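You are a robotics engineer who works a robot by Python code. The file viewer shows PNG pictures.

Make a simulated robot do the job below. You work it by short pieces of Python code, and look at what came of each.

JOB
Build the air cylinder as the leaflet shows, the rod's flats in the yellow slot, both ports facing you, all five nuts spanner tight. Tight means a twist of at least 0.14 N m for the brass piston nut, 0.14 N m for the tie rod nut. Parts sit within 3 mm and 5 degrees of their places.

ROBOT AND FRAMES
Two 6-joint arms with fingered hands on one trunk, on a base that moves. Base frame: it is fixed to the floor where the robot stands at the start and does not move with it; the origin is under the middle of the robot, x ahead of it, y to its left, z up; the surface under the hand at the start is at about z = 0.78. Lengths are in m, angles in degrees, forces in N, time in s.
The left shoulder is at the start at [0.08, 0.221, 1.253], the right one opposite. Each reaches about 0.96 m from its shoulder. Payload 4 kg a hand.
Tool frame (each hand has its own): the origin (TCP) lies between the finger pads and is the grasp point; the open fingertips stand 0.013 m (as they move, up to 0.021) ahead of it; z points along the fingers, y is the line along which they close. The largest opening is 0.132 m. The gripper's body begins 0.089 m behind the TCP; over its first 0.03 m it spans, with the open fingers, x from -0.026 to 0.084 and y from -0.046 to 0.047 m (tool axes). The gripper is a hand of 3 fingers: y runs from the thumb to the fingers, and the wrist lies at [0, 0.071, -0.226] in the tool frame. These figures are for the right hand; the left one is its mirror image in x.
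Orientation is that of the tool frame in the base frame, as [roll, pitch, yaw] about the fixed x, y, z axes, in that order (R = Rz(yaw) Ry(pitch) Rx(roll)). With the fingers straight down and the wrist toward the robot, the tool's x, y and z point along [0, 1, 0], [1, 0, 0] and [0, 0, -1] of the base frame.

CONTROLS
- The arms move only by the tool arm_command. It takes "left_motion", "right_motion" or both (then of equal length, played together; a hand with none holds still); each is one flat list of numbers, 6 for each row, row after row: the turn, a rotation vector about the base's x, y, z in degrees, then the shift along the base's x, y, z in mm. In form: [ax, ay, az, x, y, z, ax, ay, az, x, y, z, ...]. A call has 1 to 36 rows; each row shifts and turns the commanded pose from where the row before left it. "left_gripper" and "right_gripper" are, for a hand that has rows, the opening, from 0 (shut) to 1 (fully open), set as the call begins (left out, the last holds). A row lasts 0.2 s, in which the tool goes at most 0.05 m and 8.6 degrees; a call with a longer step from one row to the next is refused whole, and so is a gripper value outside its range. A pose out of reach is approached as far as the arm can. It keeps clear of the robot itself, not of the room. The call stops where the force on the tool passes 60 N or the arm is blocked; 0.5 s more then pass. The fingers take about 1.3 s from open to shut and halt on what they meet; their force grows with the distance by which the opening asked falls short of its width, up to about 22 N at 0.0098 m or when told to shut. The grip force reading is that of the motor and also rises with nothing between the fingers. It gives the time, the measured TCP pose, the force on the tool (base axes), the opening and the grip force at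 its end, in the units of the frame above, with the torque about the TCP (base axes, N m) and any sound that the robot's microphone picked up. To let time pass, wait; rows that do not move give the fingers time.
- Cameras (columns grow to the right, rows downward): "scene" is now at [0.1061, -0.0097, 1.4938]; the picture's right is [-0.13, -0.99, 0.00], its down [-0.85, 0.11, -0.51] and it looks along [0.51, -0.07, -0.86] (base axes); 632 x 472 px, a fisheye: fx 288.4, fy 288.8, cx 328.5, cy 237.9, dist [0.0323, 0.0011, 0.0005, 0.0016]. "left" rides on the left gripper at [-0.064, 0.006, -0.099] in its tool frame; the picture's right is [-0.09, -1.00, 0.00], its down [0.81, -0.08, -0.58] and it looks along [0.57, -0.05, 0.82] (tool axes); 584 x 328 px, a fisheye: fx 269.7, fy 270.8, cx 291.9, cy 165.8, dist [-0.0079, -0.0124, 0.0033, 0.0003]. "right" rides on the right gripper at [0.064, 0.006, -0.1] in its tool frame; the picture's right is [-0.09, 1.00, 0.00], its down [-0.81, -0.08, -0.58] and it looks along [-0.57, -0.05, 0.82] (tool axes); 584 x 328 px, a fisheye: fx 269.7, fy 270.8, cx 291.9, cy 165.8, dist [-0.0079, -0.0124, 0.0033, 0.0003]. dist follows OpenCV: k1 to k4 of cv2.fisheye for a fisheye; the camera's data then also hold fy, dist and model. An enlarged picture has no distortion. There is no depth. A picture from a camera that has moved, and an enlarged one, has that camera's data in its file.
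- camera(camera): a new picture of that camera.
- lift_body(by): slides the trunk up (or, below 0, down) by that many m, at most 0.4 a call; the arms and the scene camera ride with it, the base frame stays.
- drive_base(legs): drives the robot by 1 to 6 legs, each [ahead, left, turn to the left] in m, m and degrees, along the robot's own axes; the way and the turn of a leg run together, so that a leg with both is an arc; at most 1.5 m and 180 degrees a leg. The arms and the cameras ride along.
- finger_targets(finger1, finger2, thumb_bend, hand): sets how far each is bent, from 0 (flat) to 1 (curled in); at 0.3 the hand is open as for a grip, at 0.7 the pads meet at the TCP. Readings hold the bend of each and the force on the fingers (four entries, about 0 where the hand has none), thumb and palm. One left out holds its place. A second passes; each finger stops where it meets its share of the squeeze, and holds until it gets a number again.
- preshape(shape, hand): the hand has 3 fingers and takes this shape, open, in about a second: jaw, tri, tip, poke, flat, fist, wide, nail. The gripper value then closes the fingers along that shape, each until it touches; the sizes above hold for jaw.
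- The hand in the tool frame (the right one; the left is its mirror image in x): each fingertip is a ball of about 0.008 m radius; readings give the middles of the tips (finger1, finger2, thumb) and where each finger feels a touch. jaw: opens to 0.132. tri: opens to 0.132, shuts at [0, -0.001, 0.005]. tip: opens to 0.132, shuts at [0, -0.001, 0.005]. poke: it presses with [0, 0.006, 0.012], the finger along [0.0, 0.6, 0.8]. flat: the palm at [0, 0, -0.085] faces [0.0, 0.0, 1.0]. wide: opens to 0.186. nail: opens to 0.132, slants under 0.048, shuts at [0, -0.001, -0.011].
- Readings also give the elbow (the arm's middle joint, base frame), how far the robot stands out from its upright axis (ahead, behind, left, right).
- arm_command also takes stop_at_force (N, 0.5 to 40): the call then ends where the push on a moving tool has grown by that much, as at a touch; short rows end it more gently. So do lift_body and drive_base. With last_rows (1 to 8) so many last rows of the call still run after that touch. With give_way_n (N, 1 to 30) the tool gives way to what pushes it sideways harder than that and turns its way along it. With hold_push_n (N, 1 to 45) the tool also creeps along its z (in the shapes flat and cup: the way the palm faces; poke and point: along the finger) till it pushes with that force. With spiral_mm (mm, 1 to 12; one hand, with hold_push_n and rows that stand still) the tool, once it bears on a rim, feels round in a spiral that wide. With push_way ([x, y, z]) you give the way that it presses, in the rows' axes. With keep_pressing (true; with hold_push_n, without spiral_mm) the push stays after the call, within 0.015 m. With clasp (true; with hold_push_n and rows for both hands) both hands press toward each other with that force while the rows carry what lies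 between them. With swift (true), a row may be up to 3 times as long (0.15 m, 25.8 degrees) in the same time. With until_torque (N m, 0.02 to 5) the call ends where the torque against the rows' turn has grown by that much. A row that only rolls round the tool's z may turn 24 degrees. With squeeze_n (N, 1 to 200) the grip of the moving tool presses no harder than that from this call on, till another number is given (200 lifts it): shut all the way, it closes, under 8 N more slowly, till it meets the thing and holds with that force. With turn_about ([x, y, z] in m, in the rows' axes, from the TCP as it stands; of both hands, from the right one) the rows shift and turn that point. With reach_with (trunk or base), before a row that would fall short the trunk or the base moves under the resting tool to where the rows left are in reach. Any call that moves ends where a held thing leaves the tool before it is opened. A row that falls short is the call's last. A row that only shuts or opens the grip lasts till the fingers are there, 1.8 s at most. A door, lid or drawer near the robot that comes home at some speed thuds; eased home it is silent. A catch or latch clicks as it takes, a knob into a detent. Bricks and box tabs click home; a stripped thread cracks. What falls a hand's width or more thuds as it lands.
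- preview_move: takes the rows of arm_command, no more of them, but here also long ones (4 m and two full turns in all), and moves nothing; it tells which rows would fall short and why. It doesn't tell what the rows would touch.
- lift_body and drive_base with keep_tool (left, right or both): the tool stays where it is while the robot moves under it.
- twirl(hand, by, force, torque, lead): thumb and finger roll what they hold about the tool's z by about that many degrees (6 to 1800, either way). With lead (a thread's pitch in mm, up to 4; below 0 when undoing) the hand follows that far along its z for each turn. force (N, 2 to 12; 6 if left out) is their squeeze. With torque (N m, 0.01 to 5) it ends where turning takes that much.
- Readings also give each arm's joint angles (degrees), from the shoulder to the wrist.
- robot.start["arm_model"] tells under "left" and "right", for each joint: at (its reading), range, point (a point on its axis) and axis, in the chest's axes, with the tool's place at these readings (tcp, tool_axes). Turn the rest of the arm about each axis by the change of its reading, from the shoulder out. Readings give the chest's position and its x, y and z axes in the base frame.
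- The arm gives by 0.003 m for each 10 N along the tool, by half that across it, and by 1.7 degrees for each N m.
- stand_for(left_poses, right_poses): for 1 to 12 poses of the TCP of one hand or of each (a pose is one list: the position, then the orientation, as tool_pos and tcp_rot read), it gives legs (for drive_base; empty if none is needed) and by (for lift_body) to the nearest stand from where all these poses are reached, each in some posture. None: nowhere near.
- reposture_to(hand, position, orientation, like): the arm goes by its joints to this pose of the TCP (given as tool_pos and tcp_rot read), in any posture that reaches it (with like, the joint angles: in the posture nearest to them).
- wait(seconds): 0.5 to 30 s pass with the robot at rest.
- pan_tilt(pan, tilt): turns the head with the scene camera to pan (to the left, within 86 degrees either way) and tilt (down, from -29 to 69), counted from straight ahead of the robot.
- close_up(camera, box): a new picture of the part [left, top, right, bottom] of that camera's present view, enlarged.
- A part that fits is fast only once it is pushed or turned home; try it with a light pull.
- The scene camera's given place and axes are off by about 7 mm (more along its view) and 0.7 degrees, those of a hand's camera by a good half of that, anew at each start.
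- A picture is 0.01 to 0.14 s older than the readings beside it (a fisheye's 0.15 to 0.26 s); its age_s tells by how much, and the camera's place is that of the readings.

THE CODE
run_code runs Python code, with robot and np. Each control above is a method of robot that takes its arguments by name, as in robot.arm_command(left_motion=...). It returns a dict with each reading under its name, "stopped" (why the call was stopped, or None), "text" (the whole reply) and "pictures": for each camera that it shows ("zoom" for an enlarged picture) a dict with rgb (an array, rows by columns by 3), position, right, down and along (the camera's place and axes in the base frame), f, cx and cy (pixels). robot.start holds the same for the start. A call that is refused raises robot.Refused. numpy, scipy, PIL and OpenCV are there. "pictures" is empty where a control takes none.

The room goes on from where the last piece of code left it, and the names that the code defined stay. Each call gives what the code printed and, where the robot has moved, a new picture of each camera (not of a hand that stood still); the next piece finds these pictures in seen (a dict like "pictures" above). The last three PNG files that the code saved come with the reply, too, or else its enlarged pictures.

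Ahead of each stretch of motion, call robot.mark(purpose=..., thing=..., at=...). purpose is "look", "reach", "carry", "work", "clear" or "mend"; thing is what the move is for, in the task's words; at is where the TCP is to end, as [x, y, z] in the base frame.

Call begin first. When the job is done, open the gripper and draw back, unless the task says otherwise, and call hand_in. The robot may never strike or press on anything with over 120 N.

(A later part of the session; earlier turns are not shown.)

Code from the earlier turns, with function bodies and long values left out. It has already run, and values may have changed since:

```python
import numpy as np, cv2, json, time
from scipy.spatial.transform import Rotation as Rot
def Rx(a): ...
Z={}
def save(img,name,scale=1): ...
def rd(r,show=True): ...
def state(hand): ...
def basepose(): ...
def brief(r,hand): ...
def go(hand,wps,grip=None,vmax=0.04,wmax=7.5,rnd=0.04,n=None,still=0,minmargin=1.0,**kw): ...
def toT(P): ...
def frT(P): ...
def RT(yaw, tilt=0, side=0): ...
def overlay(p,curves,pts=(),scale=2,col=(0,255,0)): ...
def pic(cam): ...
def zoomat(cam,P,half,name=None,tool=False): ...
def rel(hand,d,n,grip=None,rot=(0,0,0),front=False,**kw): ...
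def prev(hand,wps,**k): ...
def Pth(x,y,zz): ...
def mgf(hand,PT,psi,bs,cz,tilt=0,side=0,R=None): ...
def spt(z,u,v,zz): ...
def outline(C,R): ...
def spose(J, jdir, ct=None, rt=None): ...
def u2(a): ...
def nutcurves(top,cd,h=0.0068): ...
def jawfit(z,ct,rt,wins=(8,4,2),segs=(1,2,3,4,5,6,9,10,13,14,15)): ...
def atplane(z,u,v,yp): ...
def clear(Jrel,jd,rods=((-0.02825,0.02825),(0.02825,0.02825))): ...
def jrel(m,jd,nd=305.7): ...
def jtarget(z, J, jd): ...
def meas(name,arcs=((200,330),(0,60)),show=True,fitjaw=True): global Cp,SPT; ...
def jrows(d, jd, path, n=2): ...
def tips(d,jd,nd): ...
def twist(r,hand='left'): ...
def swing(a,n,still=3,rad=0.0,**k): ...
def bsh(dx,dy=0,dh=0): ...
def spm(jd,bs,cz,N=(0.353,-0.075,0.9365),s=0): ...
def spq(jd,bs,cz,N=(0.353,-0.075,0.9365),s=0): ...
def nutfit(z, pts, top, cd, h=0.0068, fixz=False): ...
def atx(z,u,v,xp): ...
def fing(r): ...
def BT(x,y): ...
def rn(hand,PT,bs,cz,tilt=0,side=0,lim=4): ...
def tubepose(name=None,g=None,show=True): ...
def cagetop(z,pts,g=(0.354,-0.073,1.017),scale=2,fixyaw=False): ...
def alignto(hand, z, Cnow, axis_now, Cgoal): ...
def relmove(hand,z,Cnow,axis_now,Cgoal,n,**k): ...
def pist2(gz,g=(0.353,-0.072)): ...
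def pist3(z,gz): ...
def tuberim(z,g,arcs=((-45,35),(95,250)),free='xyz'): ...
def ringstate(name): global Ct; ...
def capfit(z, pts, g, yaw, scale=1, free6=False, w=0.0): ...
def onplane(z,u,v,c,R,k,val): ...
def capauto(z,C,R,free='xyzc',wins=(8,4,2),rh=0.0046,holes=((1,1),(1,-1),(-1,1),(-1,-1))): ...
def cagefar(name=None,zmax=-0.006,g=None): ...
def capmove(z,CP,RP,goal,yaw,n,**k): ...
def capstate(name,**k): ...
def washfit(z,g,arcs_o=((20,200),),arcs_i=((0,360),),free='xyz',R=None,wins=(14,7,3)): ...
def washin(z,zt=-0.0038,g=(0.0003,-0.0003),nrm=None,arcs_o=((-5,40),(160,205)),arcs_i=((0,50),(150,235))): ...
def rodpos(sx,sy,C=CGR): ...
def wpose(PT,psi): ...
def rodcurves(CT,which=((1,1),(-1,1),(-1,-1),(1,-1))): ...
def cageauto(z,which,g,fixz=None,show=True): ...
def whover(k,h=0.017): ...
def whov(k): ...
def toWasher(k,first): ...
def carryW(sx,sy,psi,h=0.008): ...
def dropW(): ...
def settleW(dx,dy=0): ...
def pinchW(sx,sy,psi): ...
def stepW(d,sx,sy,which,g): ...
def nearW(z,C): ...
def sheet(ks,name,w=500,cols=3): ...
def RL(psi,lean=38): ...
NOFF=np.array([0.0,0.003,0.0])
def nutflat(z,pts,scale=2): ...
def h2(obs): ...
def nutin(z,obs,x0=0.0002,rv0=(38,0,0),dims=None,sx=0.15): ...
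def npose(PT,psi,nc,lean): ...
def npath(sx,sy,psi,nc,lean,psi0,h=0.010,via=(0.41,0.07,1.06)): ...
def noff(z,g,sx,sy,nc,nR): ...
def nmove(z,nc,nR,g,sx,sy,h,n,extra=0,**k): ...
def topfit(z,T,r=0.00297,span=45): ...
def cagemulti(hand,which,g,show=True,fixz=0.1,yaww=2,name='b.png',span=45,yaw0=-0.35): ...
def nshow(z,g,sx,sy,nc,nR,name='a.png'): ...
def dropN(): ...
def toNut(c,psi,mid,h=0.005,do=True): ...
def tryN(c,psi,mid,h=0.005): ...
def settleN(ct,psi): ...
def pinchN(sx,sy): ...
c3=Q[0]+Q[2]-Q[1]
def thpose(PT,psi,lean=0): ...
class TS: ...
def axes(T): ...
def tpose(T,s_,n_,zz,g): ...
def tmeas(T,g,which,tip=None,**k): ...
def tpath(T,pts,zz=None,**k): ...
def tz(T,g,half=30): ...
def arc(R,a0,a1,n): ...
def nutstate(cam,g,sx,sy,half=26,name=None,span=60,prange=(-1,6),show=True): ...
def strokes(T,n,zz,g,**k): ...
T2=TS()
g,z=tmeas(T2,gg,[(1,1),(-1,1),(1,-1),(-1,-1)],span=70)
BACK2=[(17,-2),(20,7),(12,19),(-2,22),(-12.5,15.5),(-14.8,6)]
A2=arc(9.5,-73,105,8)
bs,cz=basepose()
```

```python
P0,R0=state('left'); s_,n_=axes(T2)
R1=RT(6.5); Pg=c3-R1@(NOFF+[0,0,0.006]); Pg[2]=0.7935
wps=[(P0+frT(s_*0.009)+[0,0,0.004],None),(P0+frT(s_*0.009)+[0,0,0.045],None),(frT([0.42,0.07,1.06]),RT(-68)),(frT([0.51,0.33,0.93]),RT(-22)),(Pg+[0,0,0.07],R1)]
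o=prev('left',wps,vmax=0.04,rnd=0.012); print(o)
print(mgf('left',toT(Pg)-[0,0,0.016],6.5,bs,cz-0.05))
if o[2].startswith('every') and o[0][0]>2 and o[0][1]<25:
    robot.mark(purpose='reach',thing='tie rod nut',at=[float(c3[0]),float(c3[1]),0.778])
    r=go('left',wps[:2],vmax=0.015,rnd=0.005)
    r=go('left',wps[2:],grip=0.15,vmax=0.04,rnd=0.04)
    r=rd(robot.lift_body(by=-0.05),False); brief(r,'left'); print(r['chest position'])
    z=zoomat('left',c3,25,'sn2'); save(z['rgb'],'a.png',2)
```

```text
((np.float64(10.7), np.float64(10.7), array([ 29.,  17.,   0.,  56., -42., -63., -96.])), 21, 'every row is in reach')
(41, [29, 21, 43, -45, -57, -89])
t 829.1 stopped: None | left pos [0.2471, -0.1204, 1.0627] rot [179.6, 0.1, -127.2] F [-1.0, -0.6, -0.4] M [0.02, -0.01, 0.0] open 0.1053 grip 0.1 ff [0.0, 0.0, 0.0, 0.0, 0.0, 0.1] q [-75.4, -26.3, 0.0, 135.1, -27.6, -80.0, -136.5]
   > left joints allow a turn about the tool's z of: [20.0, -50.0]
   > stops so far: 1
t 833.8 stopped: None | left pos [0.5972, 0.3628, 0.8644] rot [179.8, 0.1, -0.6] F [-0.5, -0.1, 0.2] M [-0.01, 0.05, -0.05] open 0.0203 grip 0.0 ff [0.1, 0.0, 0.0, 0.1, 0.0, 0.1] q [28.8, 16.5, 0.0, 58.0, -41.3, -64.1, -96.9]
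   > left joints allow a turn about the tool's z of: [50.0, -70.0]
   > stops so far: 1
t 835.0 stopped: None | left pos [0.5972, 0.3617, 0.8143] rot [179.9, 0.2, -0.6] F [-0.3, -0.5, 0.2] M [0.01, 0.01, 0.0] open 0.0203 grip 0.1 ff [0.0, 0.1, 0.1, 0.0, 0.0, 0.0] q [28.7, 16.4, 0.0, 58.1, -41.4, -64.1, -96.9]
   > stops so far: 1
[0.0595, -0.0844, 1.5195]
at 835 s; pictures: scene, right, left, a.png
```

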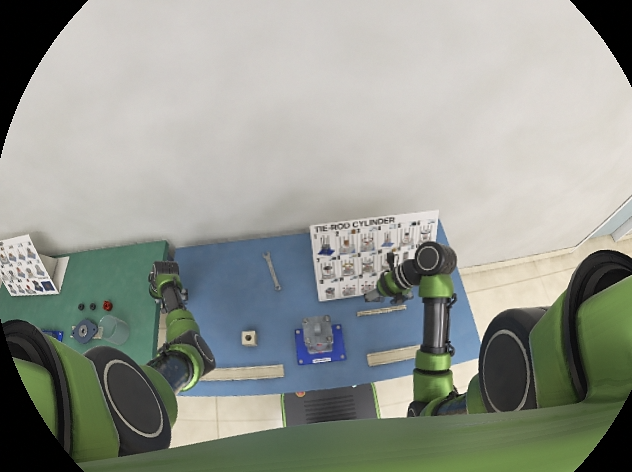

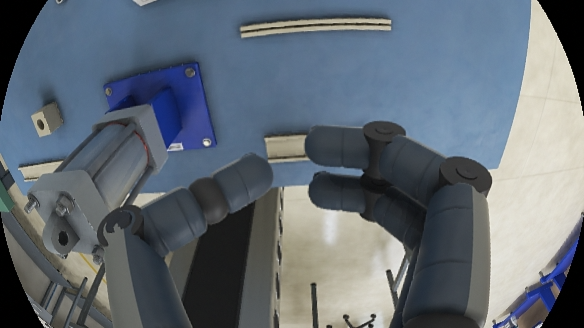

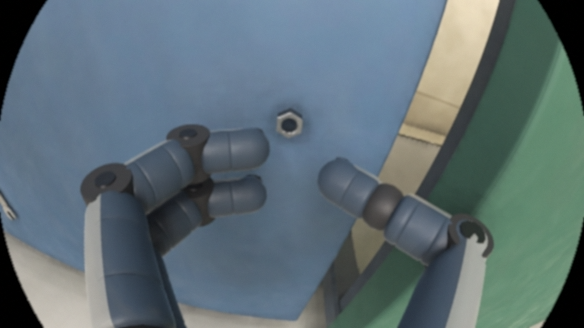

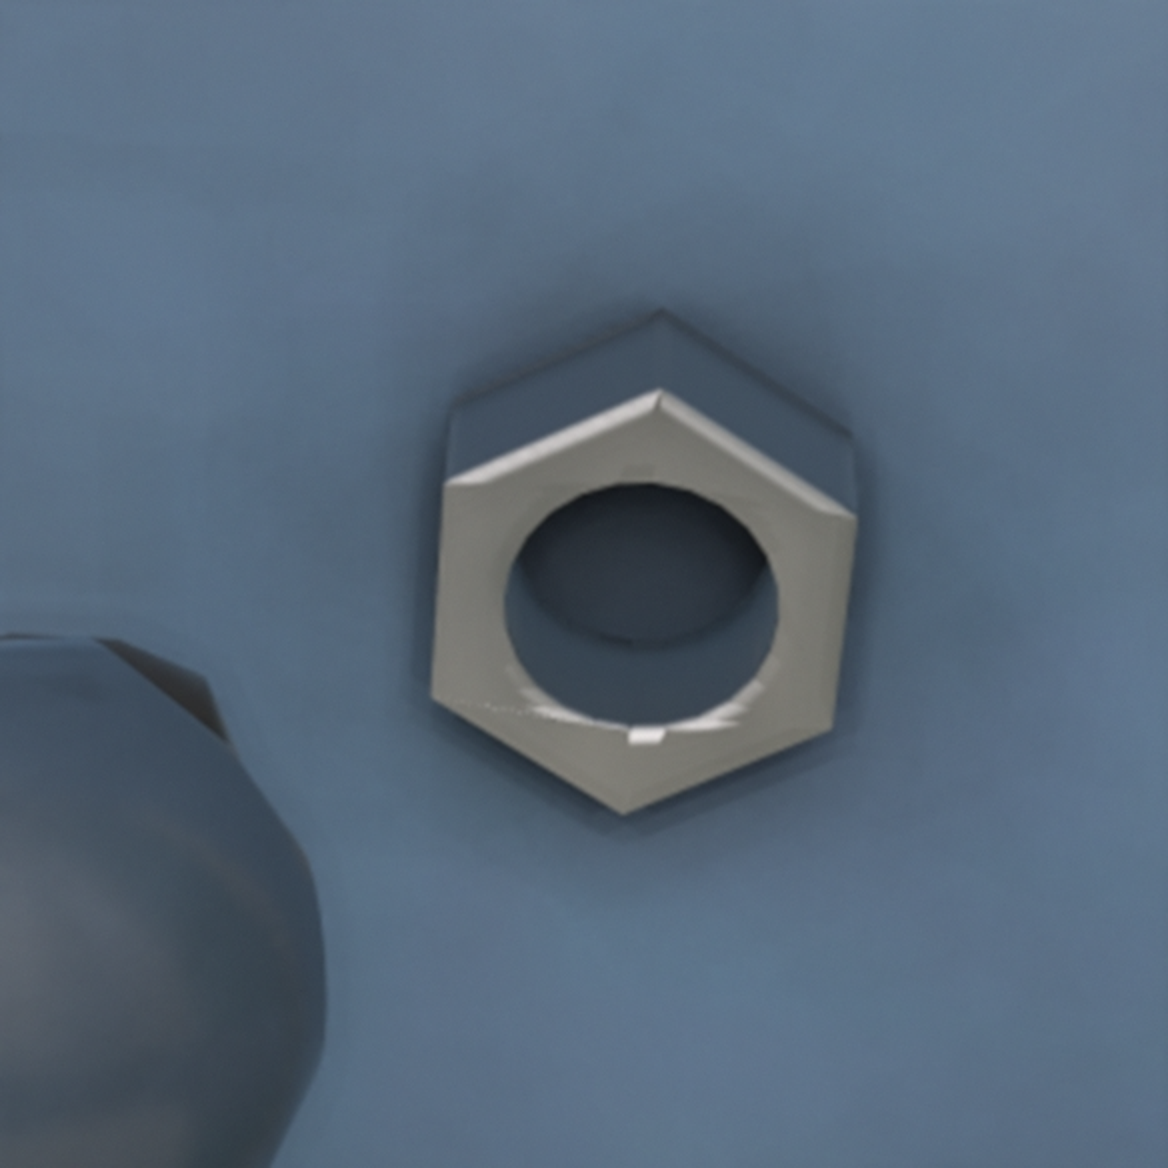

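```python
import inspect, linecache
z=Z['sn2']
c,a,ct=nutflat(z,[(660,389),(858,517),(832,729),(623,815),(431,697),(446,483)])
print(toT(c),a,ct)
print(state('left'), NOFF)
```

```text
nut [0.5434 0.4353 0.7893] R 0.00753 corner dir 7.1
in tool [-2.78  1.6  27.67]
[0.5434 0.4353 0.7893] 7.120780325376354 [-0.0028  0.0016  0.0277]
(array([0.5972, 0.3617, 0.8143]), array([[ 0.9999, -0.0105, -0.0035],
       [-0.0105, -0.9999, -0.0017],
       [-0.0035,  0.0017, -1.    ]])) [0.    0.003 0.   ]
at 835 s; pictures: none, as the robot has not moved
```

```python
P,R=state('left')
d=R@np.array([ct[0]-0.0002,ct[1]-0.0025,ct[2]-0.006])
robot.mark(purpose='reach',thing='tie rod nut',at=[float(c3[0]),float(c3[1]),0.778])
r=rel('left',d,4,front=True)
z=zoomat('left',[0,0.003,0.006],28,'sn2',tool=True); save(z['rgb'],'a.png',2)
```

```text
t 836.2 stopped: None | left pos [0.5939, 0.3642, 0.794] rot [179.9, 0.2, -0.6] F [-0.2, 0.5, 0.1] M [0.01, 0.02, 0.02] open 0.0203 grip 0.1 ff [0.0, 0.0, 0.1, 0.1, 0.0, 0.1] q [29.1, 18.0, 0.0, 51.9, -43.0, -60.4, -93.6]
   > left joints allow a turn about the tool's z of: [50.0, -50.0]
   > stops so far: 1
at 836 s; pictures: scene, left, a.png
```

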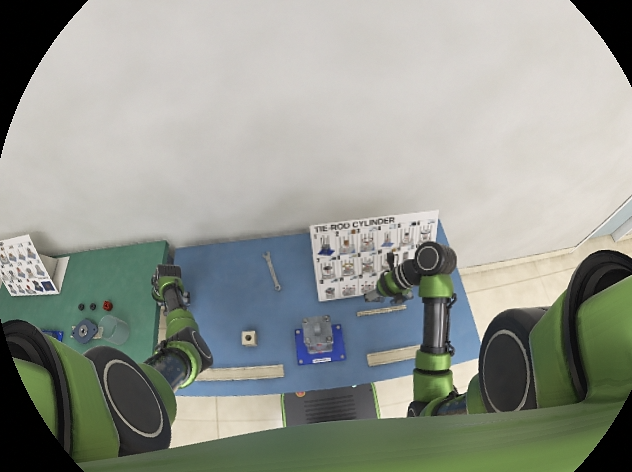

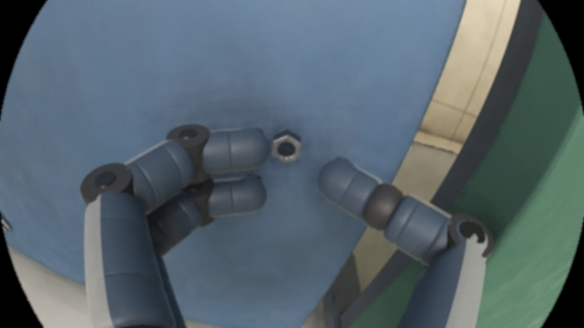

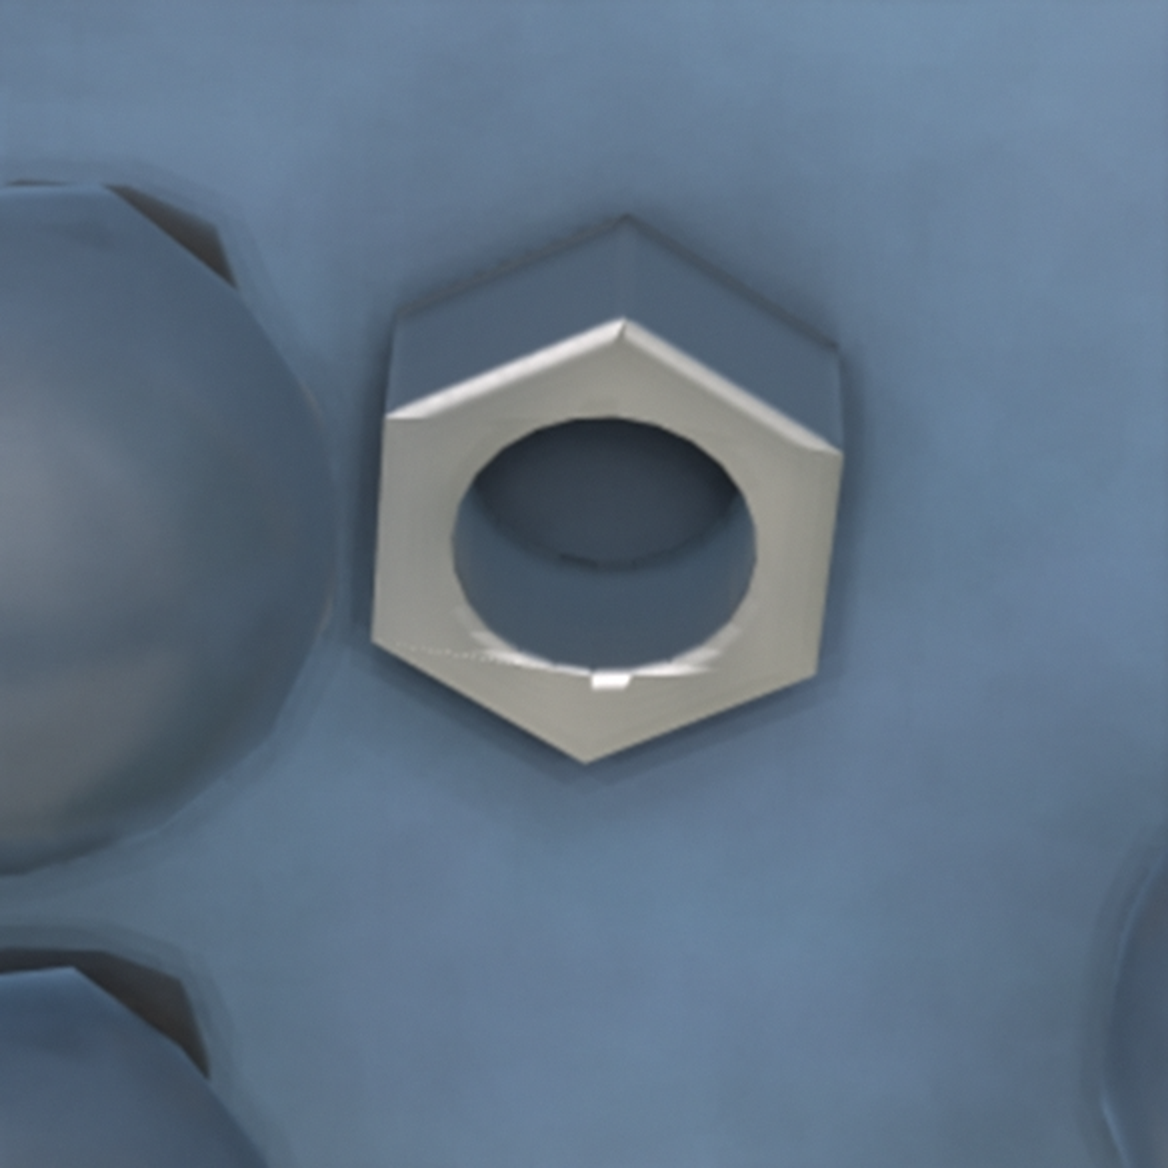

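```python
c,a,ct=nutflat(z,[(625,318),(843,455),(817,673),(585,765),(371,641),(386,415)])
if abs(ct[0])<0.002 and abs(ct[1]-0.0025)<0.002 and 0.003<ct[2]<0.011:
    z=settleN(ct,6.5)
```

```text
nut [0.543  0.436  0.7861] R 0.00753 corner dir 6.8
in tool [0.27 2.53 8.65]
t 838.6 stopped: None | left pos [0.5953, 0.3639, 0.7795] rot [-179.8, 0.1, -0.6] F [-1.5, 0.1, 5.9] M [0.09, -0.02, 0.03] open 0.0193 grip 0.0 ff [0.0, 0.0, 0.0, 0.0, 5.4, 0.0] q [28.9, 19.9, 0.0, 46.0, -44.9, -57.7, -90.1]
   > left_mean force: [-1.68, 0.96, 7.01]
   > left_touch: [-, -, [0.0013, -0.017, -0.0014]]
   > right_mean force: [0.07, -0.11, -0.17]
   > left joints allow a turn about the tool's z of: [50.0, -30.0]
   > stops so far: 1
at 839 s; pictures: scene, left, a.png
```

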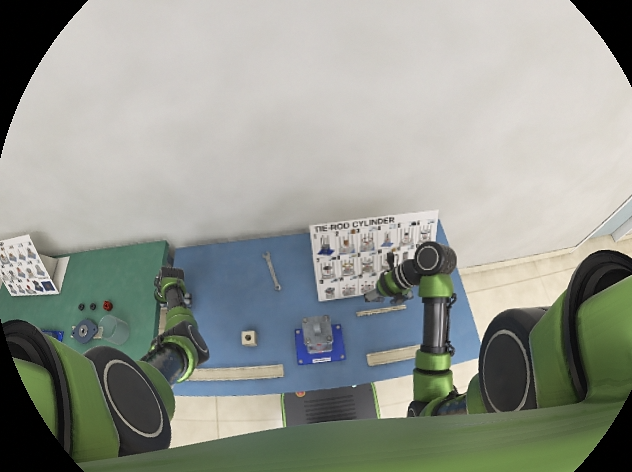

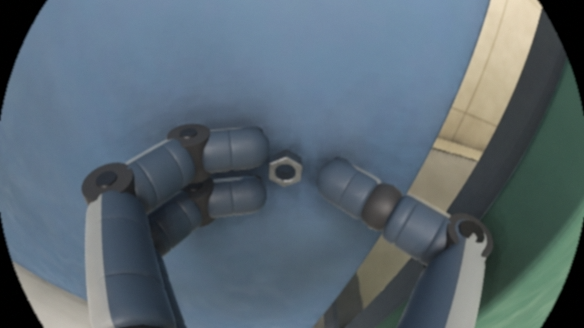

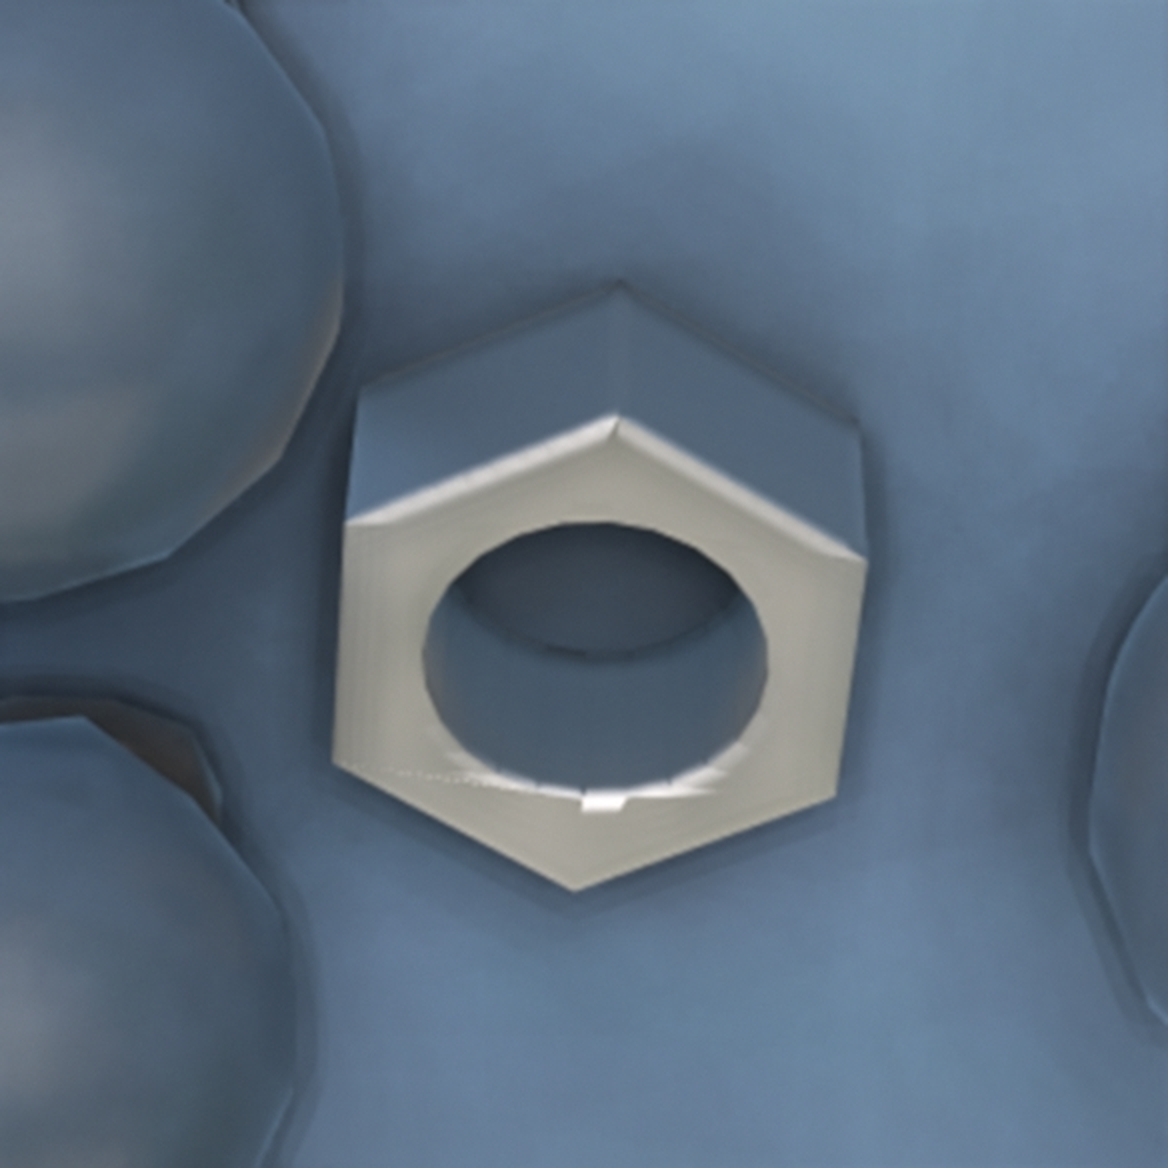

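```python
c,a,ct=nutflat(z,[(618,415),(867,560),(836,795),(575,891),(332,763),(345,523)])
if abs(ct[0])<0.0015: z=pinchN(1,1)
```

```text
nut [0.5442 0.4355 0.7897] R 0.00753 corner dir 7.2
in tool [ 0.22  2.69 -9.13]
t 840.8 stopped: None | left pos [0.5941, 0.3642, 0.7778] rot [179.9, 0.1, -0.7] F [-1.1, 0.5, 2.2] M [-0.03, 0.03, -0.01] open 0.0014 grip 4.7 ff [3.5, 3.8, 0.0, 0.0, 5.8, 0.0] q [29.0, 19.7, 0.0, 46.4, -44.5, -57.8, -90.5]
   > left_mean force: [-0.08, 0.38, 2.74]
   > left_touch: [[-0.0074, 0.0035, -0.0047], [0.0076, 0.0048, -0.0036], [0.0004, -0.0032, -0.0082]]
   > right_mean force: [-0.1, -0.01, -0.04]
   > left joints allow a turn about the tool's z of: [50.0, -30.0]
   > stops so far: 1
t 842.1 stopped: None | left pos [0.5934, 0.3629, 0.7956] rot [179.9, 0.2, -0.7] F [0.2, -0.5, 0.5] M [-0.02, 0.01, 0.02] open 0.0 grip 4.8 ff [3.5, 3.6, 0.0, 0.1, 3.9, 0.1] q [29.0, 17.4, 0.0, 53.1, -42.8, -61.0, -94.1]
   > left_touch: [[-0.0069, 0.0025, -0.0048], [0.0066, 0.0041, -0.0038], [-0.0007, -0.0016, -0.0097]]
   > left joints allow a turn about the tool's z of: [50.0, -50.0]
   > stops so far: 1
[[-0.0118, 0.0083, -0.0103], [0.0124, 0.0095, -0.0098], [0.0, -0.0071, -0.0136]]
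at 842 s; pictures: scene, left, a.png
```

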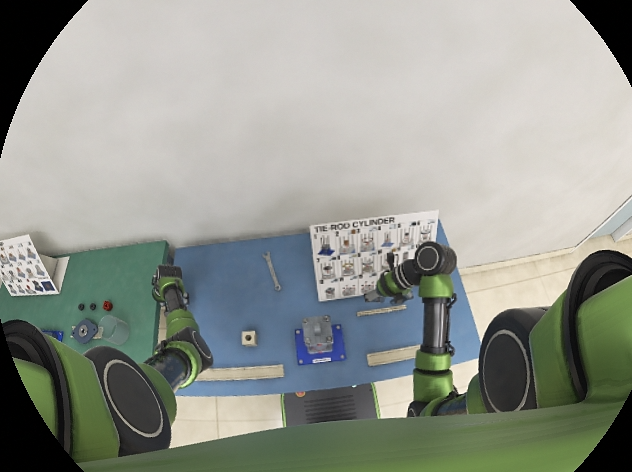

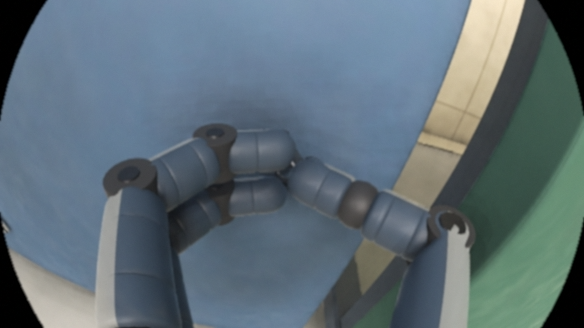

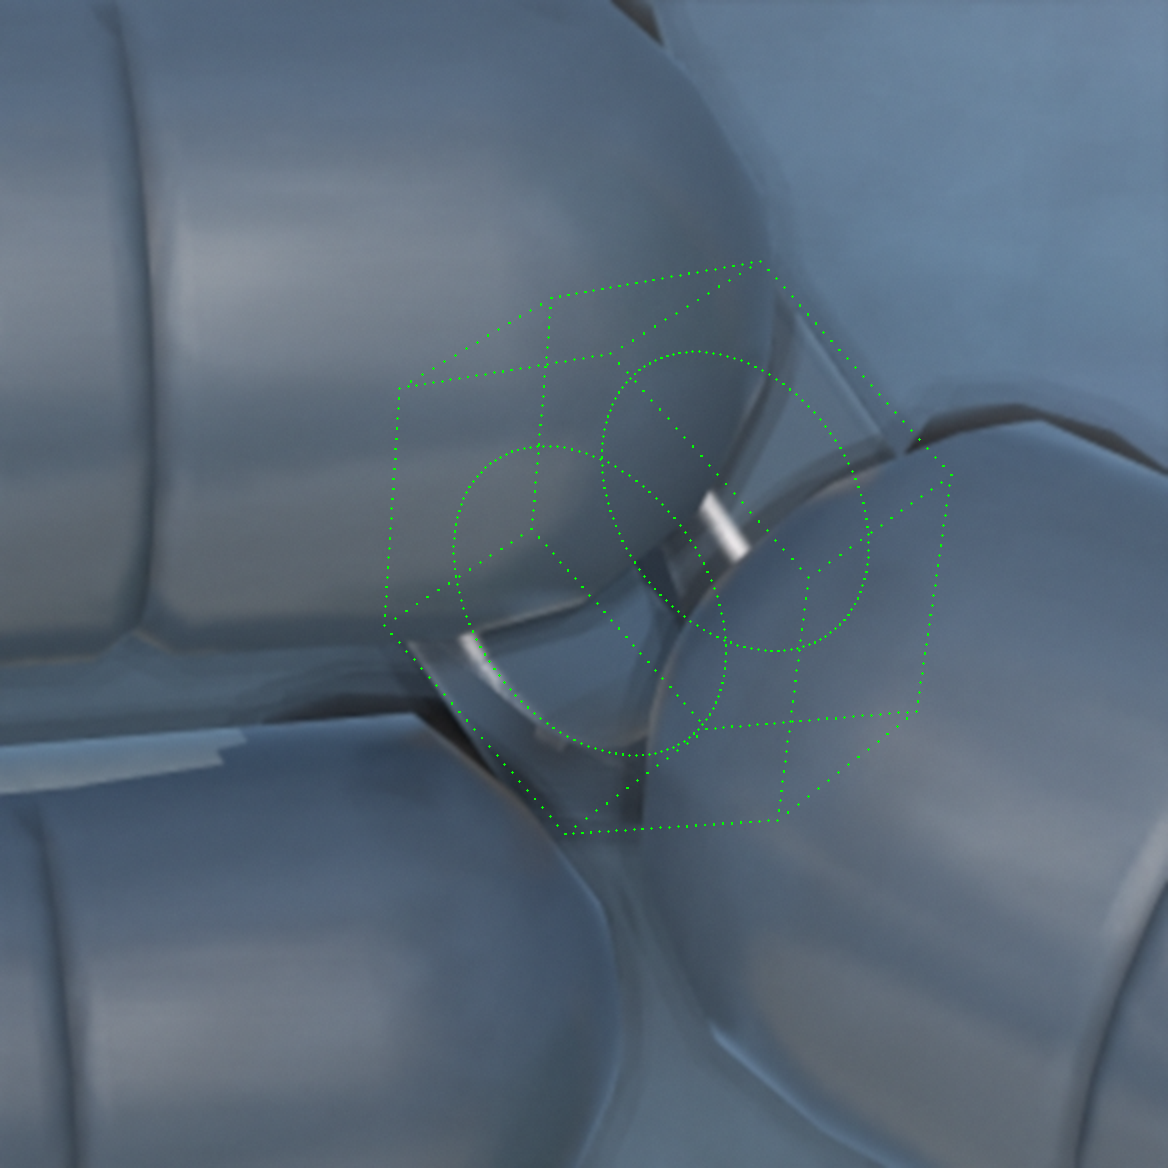

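```python
nc=np.array([0.0004,0.00095,-0.0035]); nR=Rot.from_rotvec([39.8,1.4,-0.2],degrees=True).as_matrix()
CGL=(0.3528,-0.0738,1.0175)
r=rd(robot.lift_body(by=0.05),False); brief(r,'left'); print(r['chest position'])
P0,R0=state('left')
for psi in (5,-10,-25,20):
    Pg,Rg=npose(rodpos(1,1,CGL)+[0,0,0.007],psi,nc,40)
    wps=[(frT([0.50,0.30,0.93]),RL(6.5+(psi-6.5)*0.35,14)),(frT([0.41,0.06,1.055]),RL(6.5+(psi-6.5)*0.9,37)),(Pg+[0,0,0.03],Rg),(Pg,Rg)]
    print(psi,prev('left',wps,vmax=0.03,rnd=0.025))
```

```text
t 843.4 stopped: None | left pos [0.5941, 0.3634, 0.8448] rot [179.9, 0.1, -0.8] F [-0.3, 0.2, 0.3] M [-0.05, 0.0, -0.04] open 0.0 grip 5.3 ff [3.5, 3.5, 0.0, 0.0, 3.9, 0.0] q [29.0, 17.5, 0.0, 52.9, -42.8, -60.9, -94.1]
   > left_touch: [[-0.0081, 0.0016, -0.0035], [0.0074, 0.0049, -0.0031], [0.0004, -0.0019, -0.0089]]
   > stops so far: 1
[0.0601, -0.0841, 1.5685]
5 ((np.float64(5.6), np.float64(8.7), array([ -24.,  -20.,    0.,  123.,    0., -103.,  -61.])), 21, 'every row is in reach')
-10 ((np.float64(5.4), np.float64(8.8), array([ -23.,  -17.,    0.,  120.,    0., -104.,  -78.])), 21, 'every row is in reach')
-25 ((np.float64(5.3), np.float64(8.9), array([ -22.,  -13.,    0.,  117.,    0., -104.,  -93.])), 21, 'every row is in reach')
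20 ((np.float64(5.6), np.float64(8.6), array([ -28.,  -23.,    0.,  125.,    0., -102.,  -42.])), 21, 'every row is in reach')
at 843 s; pictures: scene, right, left
```

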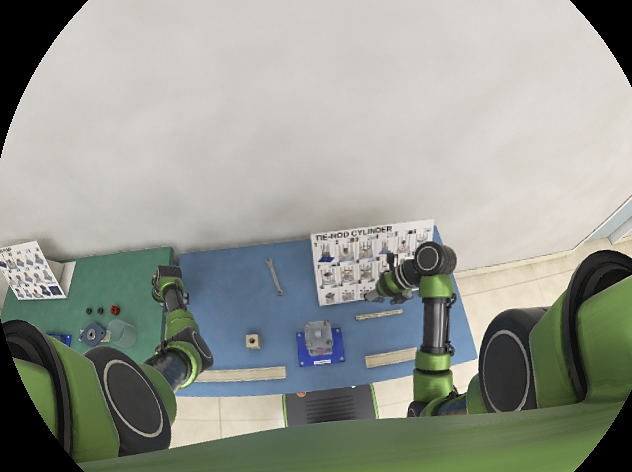

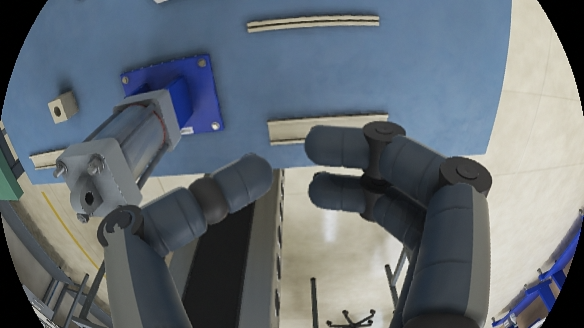

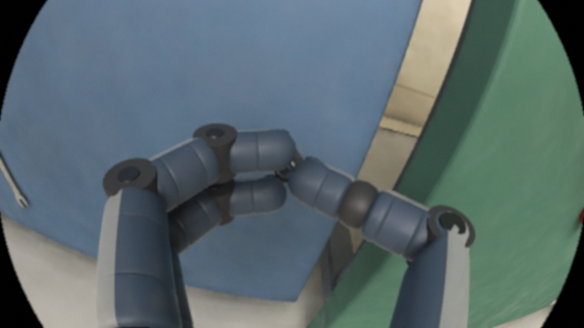

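```python
psi=0
Pg,Rg=npose(rodpos(1,1,CGL)+[0,0,0.007],psi,nc,40)
wps=[(frT([0.50,0.30,0.93]),RL(6.5+(psi-6.5)*0.35,14)),(frT([0.41,0.06,1.055]),RL(6.5+(psi-6.5)*0.9,37)),(Pg+[0,0,0.03],Rg),(Pg,Rg)]
o=prev('left',wps,vmax=0.03,rnd=0.025); print(o)
if o[2].startswith('every'):
    robot.mark(purpose='carry',thing='tie rod nut',at=[float(x) for x in Pg])
    r=go('left',wps,vmax=0.03,rnd=0.025)
    p=pic('left'); save(overlay(p,rodcurves(CGL)),'b.png')
    z=zoomat('left',[0,-0.002,0.0],40,'sn6',tool=True); nshow(z,CGL,1,1,nc,nR)
```

```text
((np.float64(5.5), np.float64(8.7), array([ -24.,  -19.,    0.,  122.,    0., -103.,  -67.])), 21, 'every row is in reach')
t 848.1 stopped: None | left pos [0.3709, -0.0967, 1.0251] rot [140.1, 0.1, -7.2] F [-0.5, -0.3, 0.3] M [0.01, 0.0, 0.0] open 0.0 grip 5.1 ff [3.6, 3.3, 0.0, 0.0, 3.7, 0.1] q [-23.9, -19.3, 0.0, 122.7, -0.1, -103.5, -65.9]
   > left_touch: [[-0.0066, 0.002, -0.0033], [0.0071, 0.0038, -0.0027], [-0.0005, -0.0019, -0.0096]]
   > left joints allow a turn about the tool's z of: [90.0, -20.0]
   > stops so far: 1
at 848 s; pictures: scene, left, b.png, a.png
```

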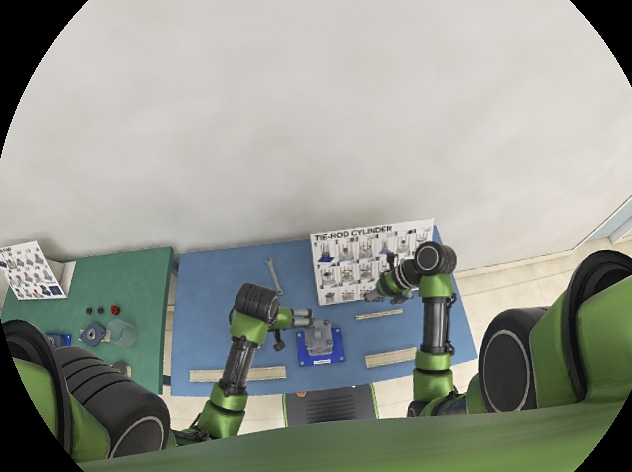

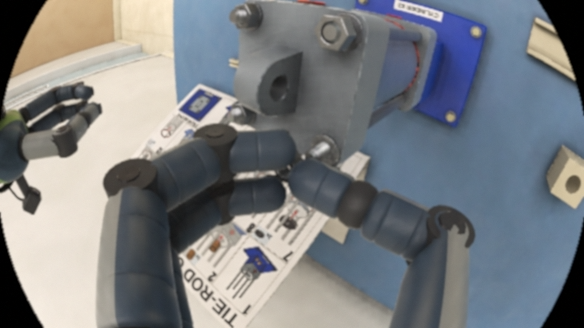

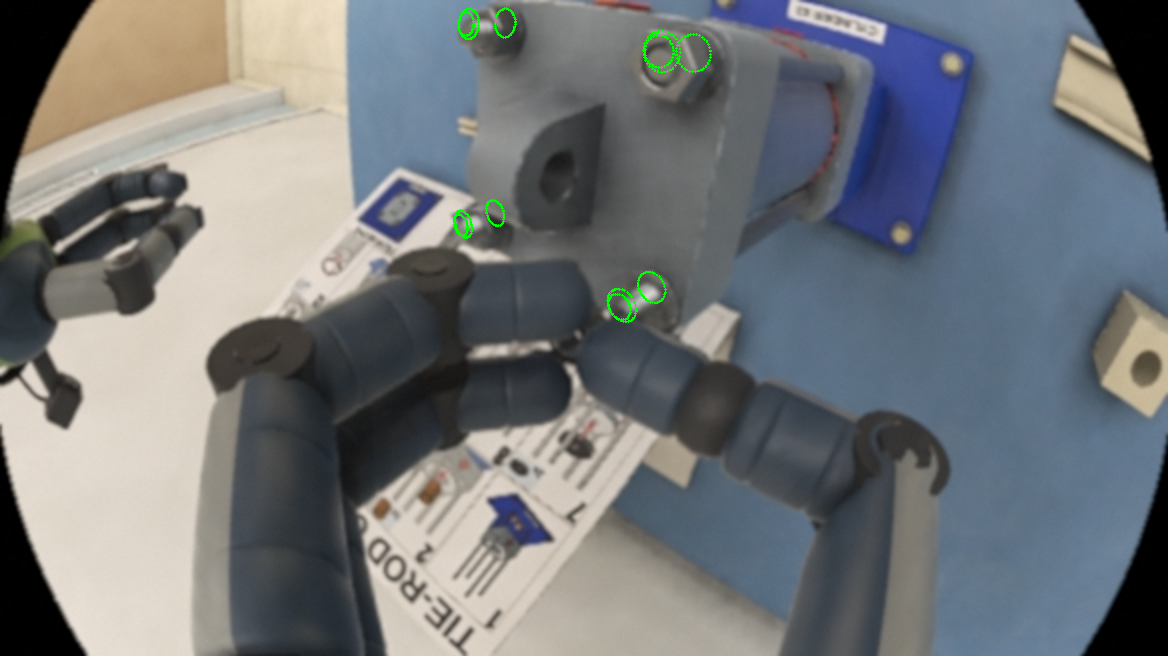

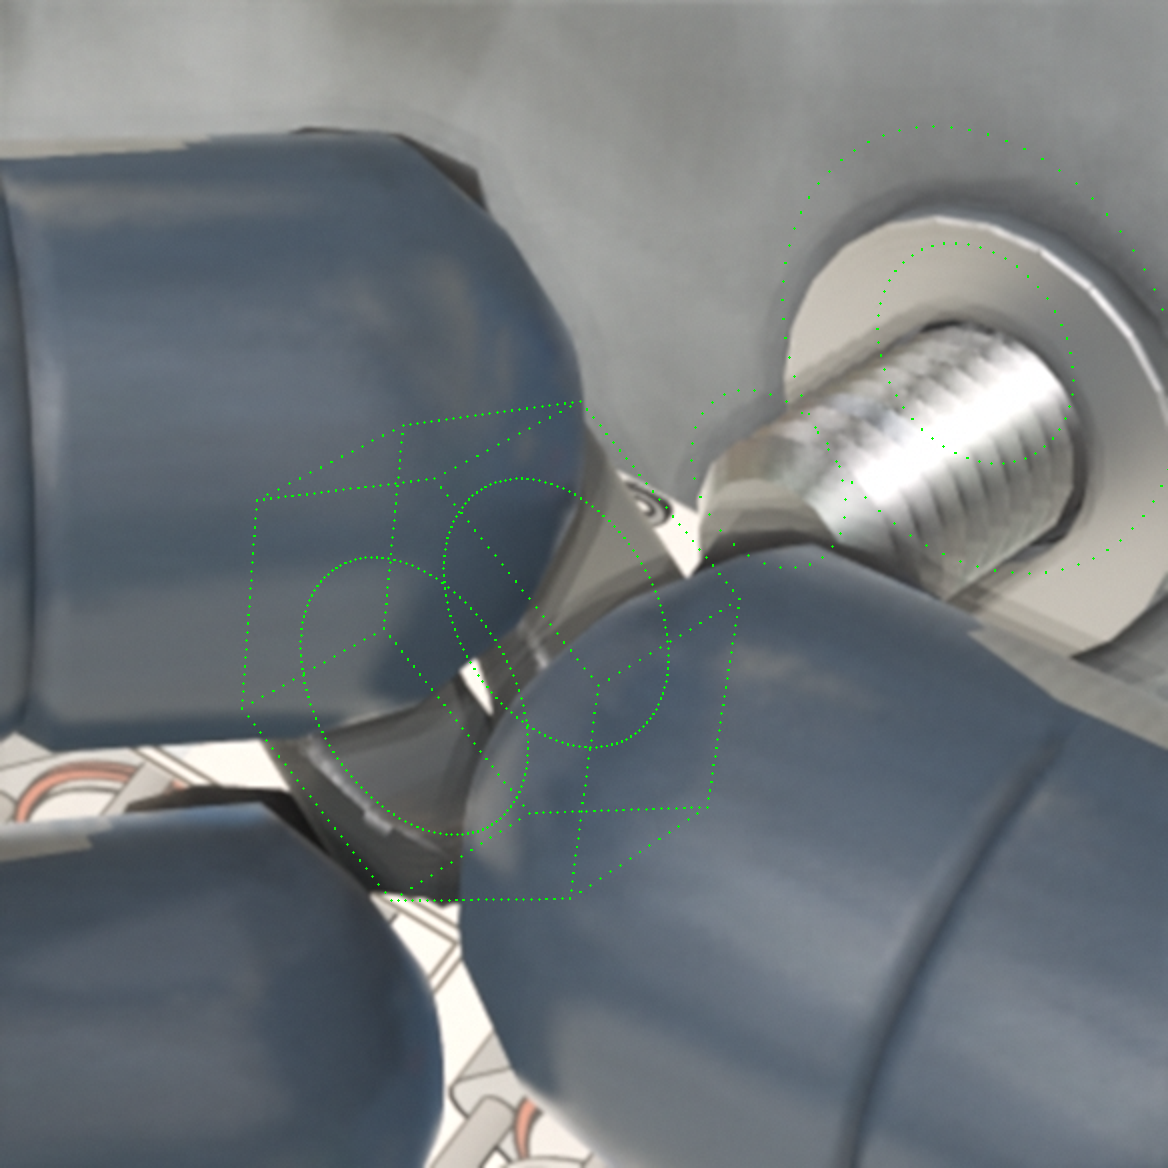

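```python
obs=h2(dict(ht=[(315,748),(345,790),(385,826),(420,846),(474,660),(486,688),(493,712)],hb=[(460,672),(474,693),(490,713)],
 t0=[(263,742),(300,803),(375,890)],t5=[(400,900),(455,903)],t3=[(524,622),(545,662)],b3=[(590,425),(632,490),(686,574)]))
nc,nR,cv=nutin(z,obs)
g=cagemulti('left',[(-1,1),(1,-1),(-1,-1)],(0.354,-0.0738,1.0172),span=70)
o=noff(z,g,1,1,nc,nR); nshow(z,g,1,1,nc,nR)
```

```text
centre [ 0.54  1.4  -3.61] rot [43.9  2.1 -0. ] rms 2.88
(-1, 1) [ 0.3274 -0.0449  1.0172] 3.0 {'rms': 0.34, 'n': 90, 'inl': 87}
(1, -1) [ 0.3841 -0.1023  1.0172] 3.0 {'rms': 0.28, 'n': 86, 'inl': 81}
(-1, -1) [ 0.3271 -0.1021  1.0172] 2.99 {'rms': 0.26, 'n': 90, 'inl': 88}
cage [ 0.3553 -0.0727  1.0182] yaw -0.3 res 0.28
rod - nut bottom [ 0.55  2.47 -8.38] nut axis [ 0.031  0.07  -0.997]
at 848 s; pictures: b.png, a.png
```

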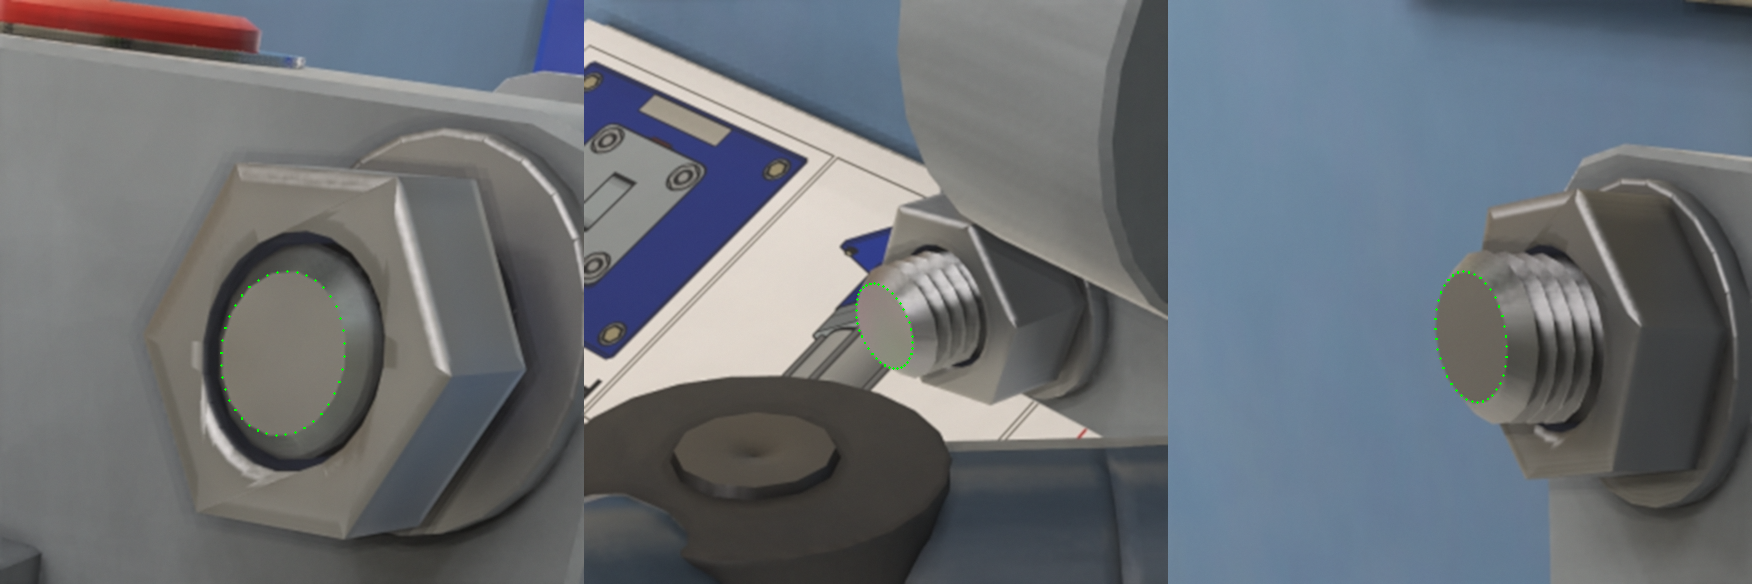

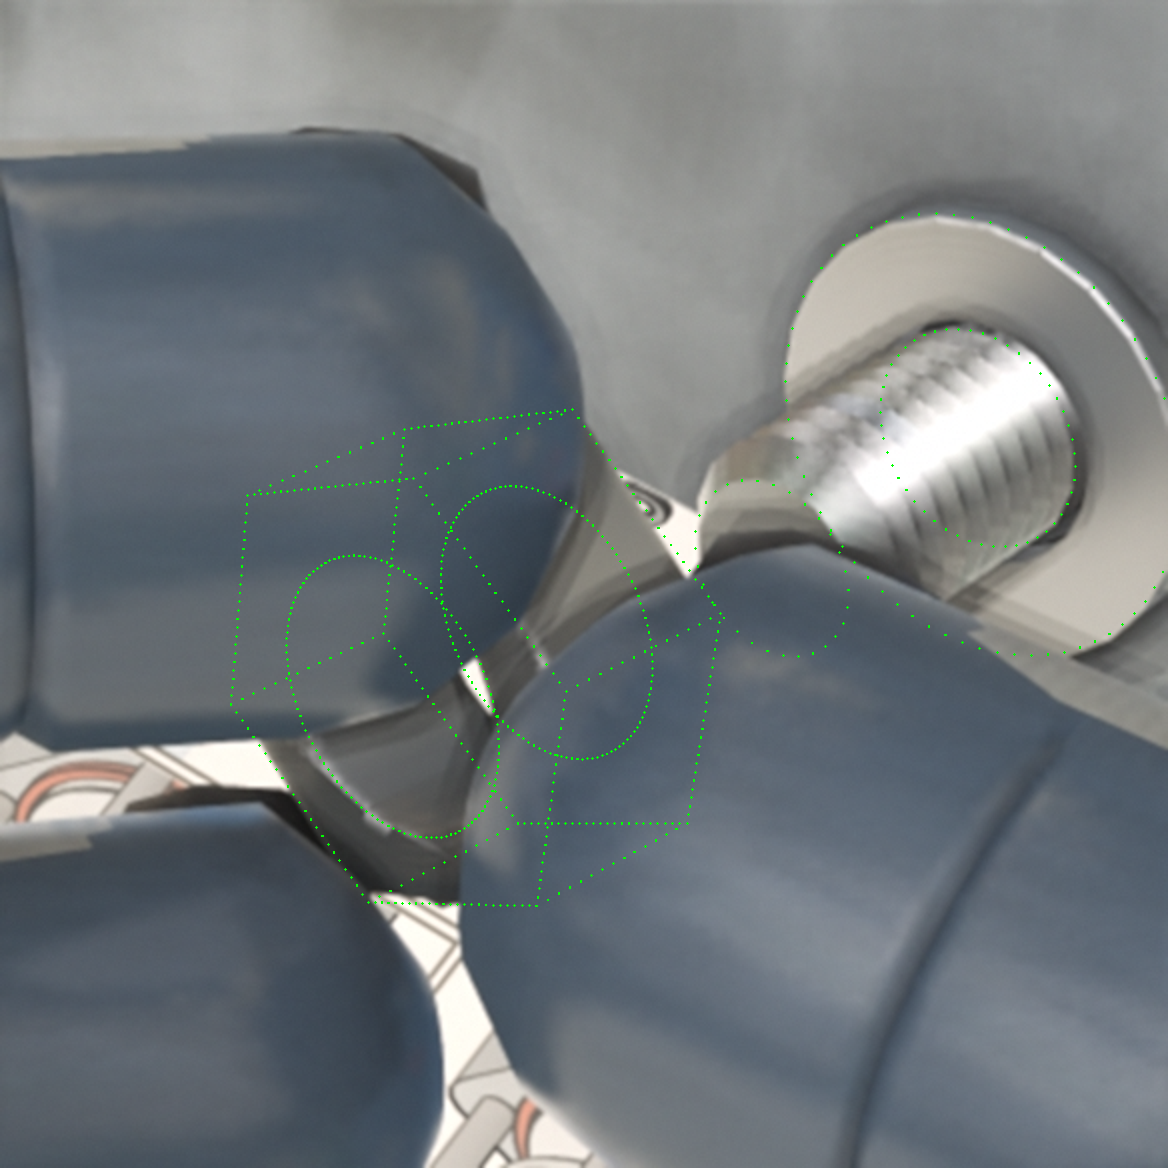

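```python
nR0=Rx(43.5)
r=nmove(z,nc,nR0,g,1,1,0.0018,6)
g=cagemulti('left',[(-1,1),(1,-1),(-1,-1)],g,span=70)
z=zoomat('left',[0,-0.002,0.0],40,'sn7',tool=True)
o=noff(z,g,1,1,nc,nR0); nshow(z,g,1,1,nc,nR)
```

```text
t 849.7 stopped: None | left pos [0.3728, -0.0934, 1.0194] rot [136.2, -0.4, -7.2] F [-0.1, 0.4, -0.4] M [0.03, 0.0, 0.02] open 0.0 grip 5.1 ff [3.7, 3.5, 0.1, 0.1, 3.8, 0.0] q [-20.4, -20.7, 0.0, 121.6, 3.3, -99.2, -68.9]
   > left_touch: [[-0.0073, 0.0026, -0.0044], [0.0075, 0.0041, -0.0035], [0.0002, -0.0022, -0.0094]]
   > left joints allow a turn about the tool's z of: [90.0, -20.0]
   > stops so far: 1
(-1, 1) [ 0.327  -0.0419  1.0182] 2.94 {'rms': 0.44, 'n': 90, 'inl': 88}
(1, -1) [ 0.3825 -0.0982  1.0182] 2.93 {'rms': 0.23, 'n': 86, 'inl': 81}
(-1, -1) [ 0.3266 -0.0979  1.0182] 2.93 {'rms': 0.24, 'n': 89, 'inl': 86}
cage [ 0.3551 -0.071   1.0175] yaw -0.42 res 0.24
rod - nut bottom [-0.47 -0.13 -2.81] nut axis [ 0.008 -0.004 -1.   ]
at 850 s; pictures: scene, left, b.png, a.png
```

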